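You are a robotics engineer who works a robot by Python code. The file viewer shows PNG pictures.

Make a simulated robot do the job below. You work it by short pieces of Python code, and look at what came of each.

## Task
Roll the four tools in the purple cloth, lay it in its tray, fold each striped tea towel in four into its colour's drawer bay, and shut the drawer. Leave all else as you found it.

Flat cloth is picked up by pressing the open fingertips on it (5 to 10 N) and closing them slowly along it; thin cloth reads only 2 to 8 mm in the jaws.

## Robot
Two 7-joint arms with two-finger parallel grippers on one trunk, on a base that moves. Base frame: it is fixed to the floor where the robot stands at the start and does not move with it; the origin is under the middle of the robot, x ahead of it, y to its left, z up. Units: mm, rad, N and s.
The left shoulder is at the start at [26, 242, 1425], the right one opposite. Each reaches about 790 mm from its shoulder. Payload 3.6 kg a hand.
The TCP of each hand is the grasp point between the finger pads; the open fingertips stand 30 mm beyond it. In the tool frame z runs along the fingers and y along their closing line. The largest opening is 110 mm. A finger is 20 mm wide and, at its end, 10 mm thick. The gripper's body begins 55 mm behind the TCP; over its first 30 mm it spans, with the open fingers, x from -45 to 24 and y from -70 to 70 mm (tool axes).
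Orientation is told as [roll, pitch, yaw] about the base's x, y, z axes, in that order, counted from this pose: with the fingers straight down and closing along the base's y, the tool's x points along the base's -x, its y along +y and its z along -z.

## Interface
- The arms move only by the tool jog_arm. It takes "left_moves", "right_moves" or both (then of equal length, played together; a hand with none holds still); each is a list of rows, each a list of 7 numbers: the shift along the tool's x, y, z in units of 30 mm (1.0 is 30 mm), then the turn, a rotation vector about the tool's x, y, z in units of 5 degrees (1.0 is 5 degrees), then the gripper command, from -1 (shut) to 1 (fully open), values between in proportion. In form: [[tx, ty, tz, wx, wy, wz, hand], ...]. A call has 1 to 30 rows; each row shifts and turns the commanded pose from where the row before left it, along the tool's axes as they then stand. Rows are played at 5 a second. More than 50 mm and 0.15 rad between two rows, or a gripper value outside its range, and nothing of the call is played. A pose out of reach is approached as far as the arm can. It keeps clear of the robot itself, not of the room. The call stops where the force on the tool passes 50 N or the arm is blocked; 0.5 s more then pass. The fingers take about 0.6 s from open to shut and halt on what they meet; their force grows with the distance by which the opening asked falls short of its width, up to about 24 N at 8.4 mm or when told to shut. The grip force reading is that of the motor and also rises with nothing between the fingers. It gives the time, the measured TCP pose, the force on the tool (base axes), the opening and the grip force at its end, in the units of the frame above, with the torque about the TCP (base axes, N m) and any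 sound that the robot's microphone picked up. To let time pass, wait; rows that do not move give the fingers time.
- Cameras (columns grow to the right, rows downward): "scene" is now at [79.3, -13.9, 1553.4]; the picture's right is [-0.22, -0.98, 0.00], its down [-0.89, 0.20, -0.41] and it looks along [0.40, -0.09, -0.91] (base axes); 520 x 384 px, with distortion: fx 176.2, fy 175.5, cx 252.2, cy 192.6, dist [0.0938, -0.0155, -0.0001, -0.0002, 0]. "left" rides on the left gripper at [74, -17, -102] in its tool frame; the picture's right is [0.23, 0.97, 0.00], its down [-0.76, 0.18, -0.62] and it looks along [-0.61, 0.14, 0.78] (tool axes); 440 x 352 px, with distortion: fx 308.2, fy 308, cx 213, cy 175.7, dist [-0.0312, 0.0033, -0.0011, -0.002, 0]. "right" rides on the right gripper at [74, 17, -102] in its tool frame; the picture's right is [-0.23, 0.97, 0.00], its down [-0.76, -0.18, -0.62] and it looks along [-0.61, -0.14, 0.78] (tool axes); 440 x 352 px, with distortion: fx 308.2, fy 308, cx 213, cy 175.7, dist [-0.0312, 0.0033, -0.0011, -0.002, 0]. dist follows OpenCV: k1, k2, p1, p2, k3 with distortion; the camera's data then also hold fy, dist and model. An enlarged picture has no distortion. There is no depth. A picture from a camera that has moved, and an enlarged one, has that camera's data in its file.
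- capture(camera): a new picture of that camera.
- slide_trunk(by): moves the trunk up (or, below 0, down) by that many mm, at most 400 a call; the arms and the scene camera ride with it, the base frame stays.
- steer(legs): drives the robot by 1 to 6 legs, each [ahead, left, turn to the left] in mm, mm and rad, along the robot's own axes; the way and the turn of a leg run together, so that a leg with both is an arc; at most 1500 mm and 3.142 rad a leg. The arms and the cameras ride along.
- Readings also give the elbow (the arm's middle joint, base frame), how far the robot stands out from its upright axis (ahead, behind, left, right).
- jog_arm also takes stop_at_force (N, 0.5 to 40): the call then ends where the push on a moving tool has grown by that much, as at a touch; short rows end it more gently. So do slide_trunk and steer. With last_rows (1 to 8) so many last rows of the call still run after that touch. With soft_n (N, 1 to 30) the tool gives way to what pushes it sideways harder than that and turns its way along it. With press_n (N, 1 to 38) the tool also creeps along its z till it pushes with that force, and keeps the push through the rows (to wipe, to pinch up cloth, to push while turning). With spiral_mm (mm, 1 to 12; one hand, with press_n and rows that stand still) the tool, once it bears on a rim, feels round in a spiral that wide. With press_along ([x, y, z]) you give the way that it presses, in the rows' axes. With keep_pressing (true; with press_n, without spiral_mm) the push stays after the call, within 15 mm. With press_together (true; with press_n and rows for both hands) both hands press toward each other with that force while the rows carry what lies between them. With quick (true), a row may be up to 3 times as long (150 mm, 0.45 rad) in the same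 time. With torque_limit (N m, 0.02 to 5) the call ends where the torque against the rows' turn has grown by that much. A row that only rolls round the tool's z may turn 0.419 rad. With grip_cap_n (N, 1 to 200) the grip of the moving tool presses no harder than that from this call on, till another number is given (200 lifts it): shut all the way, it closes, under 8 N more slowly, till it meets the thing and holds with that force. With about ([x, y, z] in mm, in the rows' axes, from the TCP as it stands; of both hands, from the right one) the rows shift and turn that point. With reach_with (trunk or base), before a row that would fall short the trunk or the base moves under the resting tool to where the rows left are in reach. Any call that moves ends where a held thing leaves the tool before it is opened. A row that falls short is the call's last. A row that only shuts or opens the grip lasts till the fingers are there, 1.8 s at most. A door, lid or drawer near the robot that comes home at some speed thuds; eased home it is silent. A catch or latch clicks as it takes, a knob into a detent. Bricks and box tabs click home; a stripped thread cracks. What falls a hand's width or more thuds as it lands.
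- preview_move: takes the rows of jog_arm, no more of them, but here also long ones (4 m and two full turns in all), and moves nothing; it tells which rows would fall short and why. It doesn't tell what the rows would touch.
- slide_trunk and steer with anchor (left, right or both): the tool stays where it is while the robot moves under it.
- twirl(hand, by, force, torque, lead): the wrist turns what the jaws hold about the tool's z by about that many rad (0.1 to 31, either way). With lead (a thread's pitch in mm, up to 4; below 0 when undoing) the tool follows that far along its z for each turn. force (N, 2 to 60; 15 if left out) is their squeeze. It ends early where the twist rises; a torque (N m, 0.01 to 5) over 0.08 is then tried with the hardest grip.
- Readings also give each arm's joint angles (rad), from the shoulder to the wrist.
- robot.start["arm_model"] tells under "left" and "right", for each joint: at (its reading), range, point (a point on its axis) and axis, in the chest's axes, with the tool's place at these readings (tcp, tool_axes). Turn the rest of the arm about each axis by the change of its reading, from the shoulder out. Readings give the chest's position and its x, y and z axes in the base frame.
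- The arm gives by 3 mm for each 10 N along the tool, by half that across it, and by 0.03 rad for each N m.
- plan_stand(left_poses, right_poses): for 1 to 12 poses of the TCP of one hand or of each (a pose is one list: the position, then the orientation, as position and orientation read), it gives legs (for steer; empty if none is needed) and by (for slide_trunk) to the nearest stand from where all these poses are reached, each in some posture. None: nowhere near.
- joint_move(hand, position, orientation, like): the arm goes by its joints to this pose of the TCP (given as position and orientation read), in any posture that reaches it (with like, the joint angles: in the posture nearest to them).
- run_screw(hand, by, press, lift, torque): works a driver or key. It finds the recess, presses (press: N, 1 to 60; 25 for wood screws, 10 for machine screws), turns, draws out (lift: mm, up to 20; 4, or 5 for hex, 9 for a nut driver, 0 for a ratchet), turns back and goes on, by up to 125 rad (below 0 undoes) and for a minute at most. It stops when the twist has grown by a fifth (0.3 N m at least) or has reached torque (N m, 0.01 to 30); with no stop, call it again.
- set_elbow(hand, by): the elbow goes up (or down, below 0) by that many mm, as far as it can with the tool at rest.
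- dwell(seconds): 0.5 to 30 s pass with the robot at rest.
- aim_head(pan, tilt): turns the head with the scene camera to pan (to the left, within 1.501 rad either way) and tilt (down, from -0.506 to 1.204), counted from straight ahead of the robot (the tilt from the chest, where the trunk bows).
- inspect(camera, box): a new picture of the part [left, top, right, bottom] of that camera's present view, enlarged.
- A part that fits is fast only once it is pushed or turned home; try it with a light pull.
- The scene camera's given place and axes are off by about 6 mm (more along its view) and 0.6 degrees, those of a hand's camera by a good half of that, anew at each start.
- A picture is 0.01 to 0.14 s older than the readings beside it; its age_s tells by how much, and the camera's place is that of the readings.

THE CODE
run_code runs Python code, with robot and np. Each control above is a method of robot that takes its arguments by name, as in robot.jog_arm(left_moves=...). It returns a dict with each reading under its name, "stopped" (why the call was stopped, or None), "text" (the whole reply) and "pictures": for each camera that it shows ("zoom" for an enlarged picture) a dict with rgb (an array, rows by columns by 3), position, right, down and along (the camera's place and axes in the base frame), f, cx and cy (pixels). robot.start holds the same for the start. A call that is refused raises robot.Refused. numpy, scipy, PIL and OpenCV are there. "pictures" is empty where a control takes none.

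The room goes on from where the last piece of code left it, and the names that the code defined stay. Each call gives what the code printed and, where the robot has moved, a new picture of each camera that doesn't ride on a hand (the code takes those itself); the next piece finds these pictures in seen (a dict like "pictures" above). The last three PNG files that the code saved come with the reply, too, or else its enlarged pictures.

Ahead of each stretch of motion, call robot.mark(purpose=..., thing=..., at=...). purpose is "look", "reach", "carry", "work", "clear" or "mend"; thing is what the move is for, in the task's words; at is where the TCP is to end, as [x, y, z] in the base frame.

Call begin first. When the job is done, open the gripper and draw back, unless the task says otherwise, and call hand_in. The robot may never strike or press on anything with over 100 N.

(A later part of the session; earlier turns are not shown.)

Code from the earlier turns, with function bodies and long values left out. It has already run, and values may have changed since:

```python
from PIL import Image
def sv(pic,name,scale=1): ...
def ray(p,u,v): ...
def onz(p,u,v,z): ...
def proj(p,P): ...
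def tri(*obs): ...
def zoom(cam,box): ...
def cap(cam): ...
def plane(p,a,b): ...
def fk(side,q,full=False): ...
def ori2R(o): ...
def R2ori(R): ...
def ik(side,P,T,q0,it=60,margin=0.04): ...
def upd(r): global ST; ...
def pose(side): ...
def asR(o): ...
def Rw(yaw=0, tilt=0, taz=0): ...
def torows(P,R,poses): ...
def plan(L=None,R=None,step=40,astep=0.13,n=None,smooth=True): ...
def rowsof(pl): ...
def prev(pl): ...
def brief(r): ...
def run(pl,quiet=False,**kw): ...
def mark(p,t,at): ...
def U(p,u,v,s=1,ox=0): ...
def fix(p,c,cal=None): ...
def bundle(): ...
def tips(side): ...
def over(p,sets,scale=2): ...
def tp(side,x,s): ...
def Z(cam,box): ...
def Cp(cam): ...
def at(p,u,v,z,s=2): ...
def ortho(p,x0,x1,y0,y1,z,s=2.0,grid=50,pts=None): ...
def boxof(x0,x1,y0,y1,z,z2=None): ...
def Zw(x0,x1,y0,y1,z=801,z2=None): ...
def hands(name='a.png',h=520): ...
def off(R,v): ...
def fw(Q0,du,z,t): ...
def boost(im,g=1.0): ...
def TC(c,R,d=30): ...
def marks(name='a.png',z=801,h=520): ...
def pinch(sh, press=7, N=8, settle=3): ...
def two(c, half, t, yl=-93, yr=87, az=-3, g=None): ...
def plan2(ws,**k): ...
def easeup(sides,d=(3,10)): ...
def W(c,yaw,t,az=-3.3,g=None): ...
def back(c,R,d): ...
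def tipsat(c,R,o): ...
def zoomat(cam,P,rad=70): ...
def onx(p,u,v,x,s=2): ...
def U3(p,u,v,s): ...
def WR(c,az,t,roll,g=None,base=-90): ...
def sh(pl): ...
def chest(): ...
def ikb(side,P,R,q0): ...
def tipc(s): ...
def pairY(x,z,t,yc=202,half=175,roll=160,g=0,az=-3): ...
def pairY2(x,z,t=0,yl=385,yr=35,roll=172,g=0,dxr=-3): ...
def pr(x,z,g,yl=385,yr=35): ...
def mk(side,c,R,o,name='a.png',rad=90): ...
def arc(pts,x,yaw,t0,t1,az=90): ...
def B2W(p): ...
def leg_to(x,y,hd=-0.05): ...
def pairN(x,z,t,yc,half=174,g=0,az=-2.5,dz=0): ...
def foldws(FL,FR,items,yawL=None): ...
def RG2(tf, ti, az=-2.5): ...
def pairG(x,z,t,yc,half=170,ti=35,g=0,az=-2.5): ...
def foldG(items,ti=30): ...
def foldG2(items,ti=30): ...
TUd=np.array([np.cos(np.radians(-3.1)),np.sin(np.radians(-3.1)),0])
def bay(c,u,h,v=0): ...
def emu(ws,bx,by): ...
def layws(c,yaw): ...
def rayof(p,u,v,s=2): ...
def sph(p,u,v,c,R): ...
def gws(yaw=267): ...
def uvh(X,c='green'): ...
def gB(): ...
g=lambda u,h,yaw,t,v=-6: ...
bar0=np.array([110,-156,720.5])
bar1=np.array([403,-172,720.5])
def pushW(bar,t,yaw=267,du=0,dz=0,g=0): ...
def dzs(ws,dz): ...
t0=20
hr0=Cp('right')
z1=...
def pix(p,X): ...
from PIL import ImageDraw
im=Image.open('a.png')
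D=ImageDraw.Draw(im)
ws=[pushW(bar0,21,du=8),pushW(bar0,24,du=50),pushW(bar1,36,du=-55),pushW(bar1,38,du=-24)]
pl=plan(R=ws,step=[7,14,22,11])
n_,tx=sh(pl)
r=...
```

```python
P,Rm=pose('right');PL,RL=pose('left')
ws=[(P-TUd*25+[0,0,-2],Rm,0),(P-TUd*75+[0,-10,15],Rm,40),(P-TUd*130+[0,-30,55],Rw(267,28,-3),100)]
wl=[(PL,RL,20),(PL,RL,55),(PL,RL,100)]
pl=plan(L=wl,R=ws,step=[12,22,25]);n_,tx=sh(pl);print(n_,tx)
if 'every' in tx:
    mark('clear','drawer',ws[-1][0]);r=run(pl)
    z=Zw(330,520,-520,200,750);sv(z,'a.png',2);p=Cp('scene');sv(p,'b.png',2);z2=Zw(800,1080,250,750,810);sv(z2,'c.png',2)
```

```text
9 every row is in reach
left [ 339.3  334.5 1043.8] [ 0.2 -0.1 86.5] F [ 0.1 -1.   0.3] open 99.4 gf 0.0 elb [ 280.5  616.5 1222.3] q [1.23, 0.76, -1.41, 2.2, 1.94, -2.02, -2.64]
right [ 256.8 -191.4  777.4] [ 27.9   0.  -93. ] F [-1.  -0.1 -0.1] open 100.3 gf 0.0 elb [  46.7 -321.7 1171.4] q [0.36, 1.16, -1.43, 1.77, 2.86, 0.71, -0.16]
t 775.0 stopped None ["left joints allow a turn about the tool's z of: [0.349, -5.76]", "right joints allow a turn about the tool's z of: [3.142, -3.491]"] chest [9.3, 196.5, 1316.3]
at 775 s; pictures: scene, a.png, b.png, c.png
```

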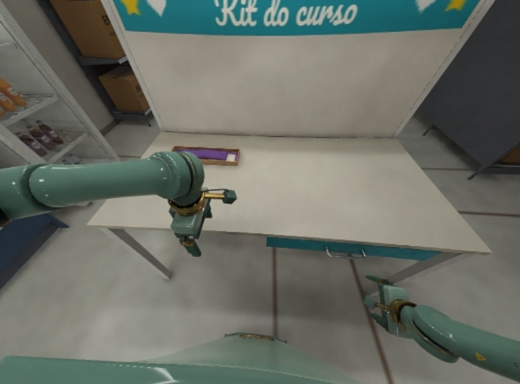

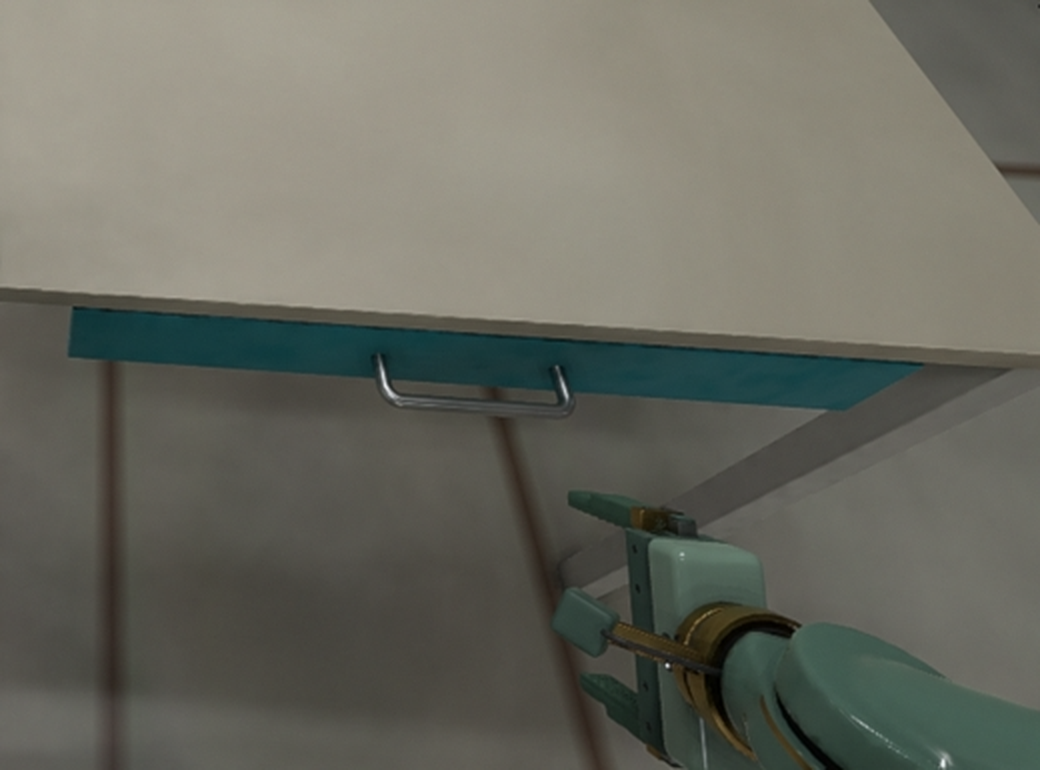

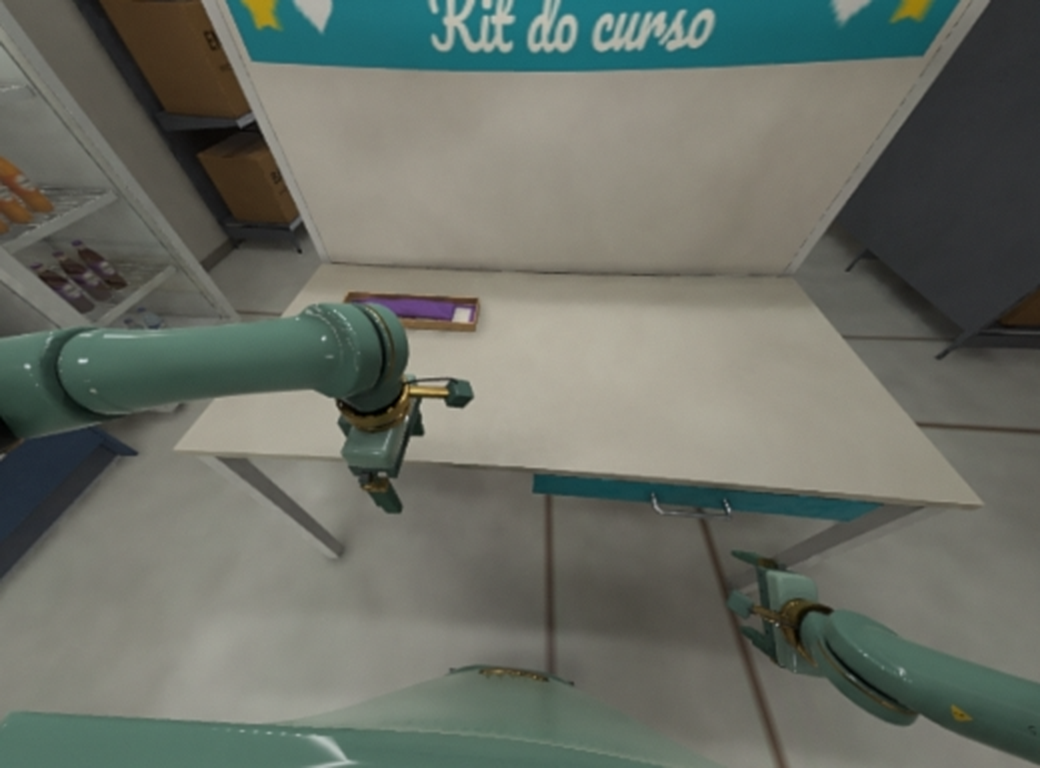

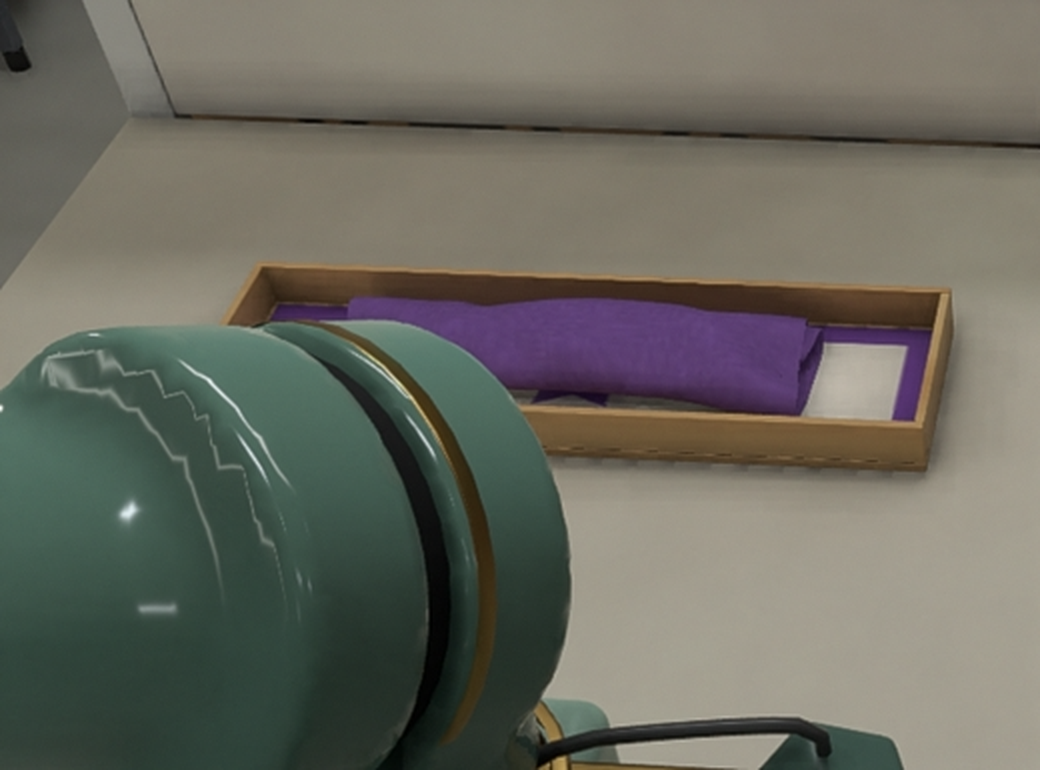

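```python
print(at(z,478,405,720.5).round(),bar1)
hr=Cp('right');sv(hr,'a.png',2)
```

```text
[ 405. -172.  720.] [ 403.  -172.   720.5]
at 775 s; pictures: a.png
```

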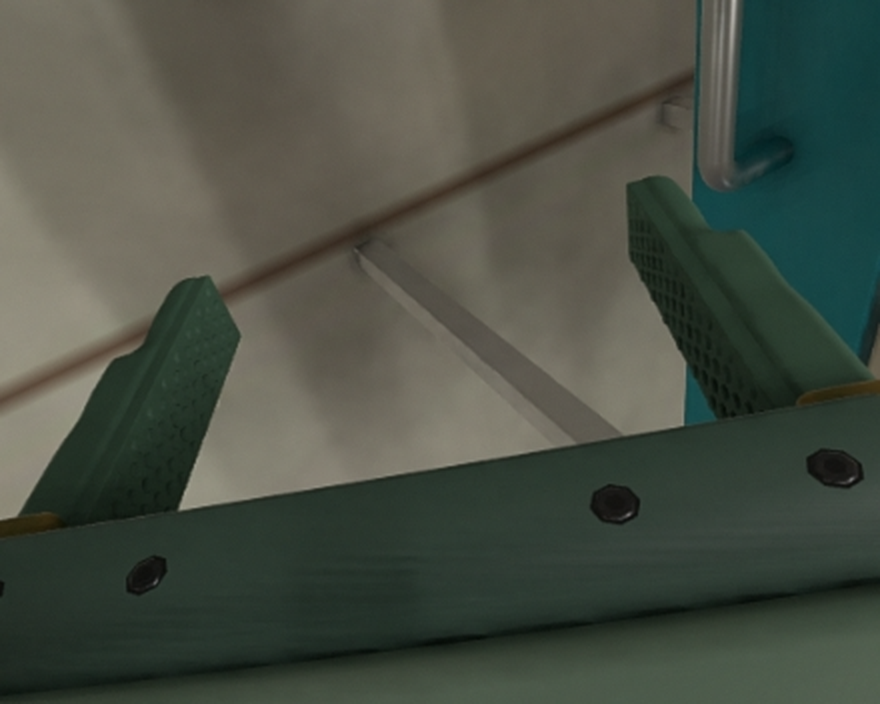

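Request:
hand_in()

```text
Handed in.
```

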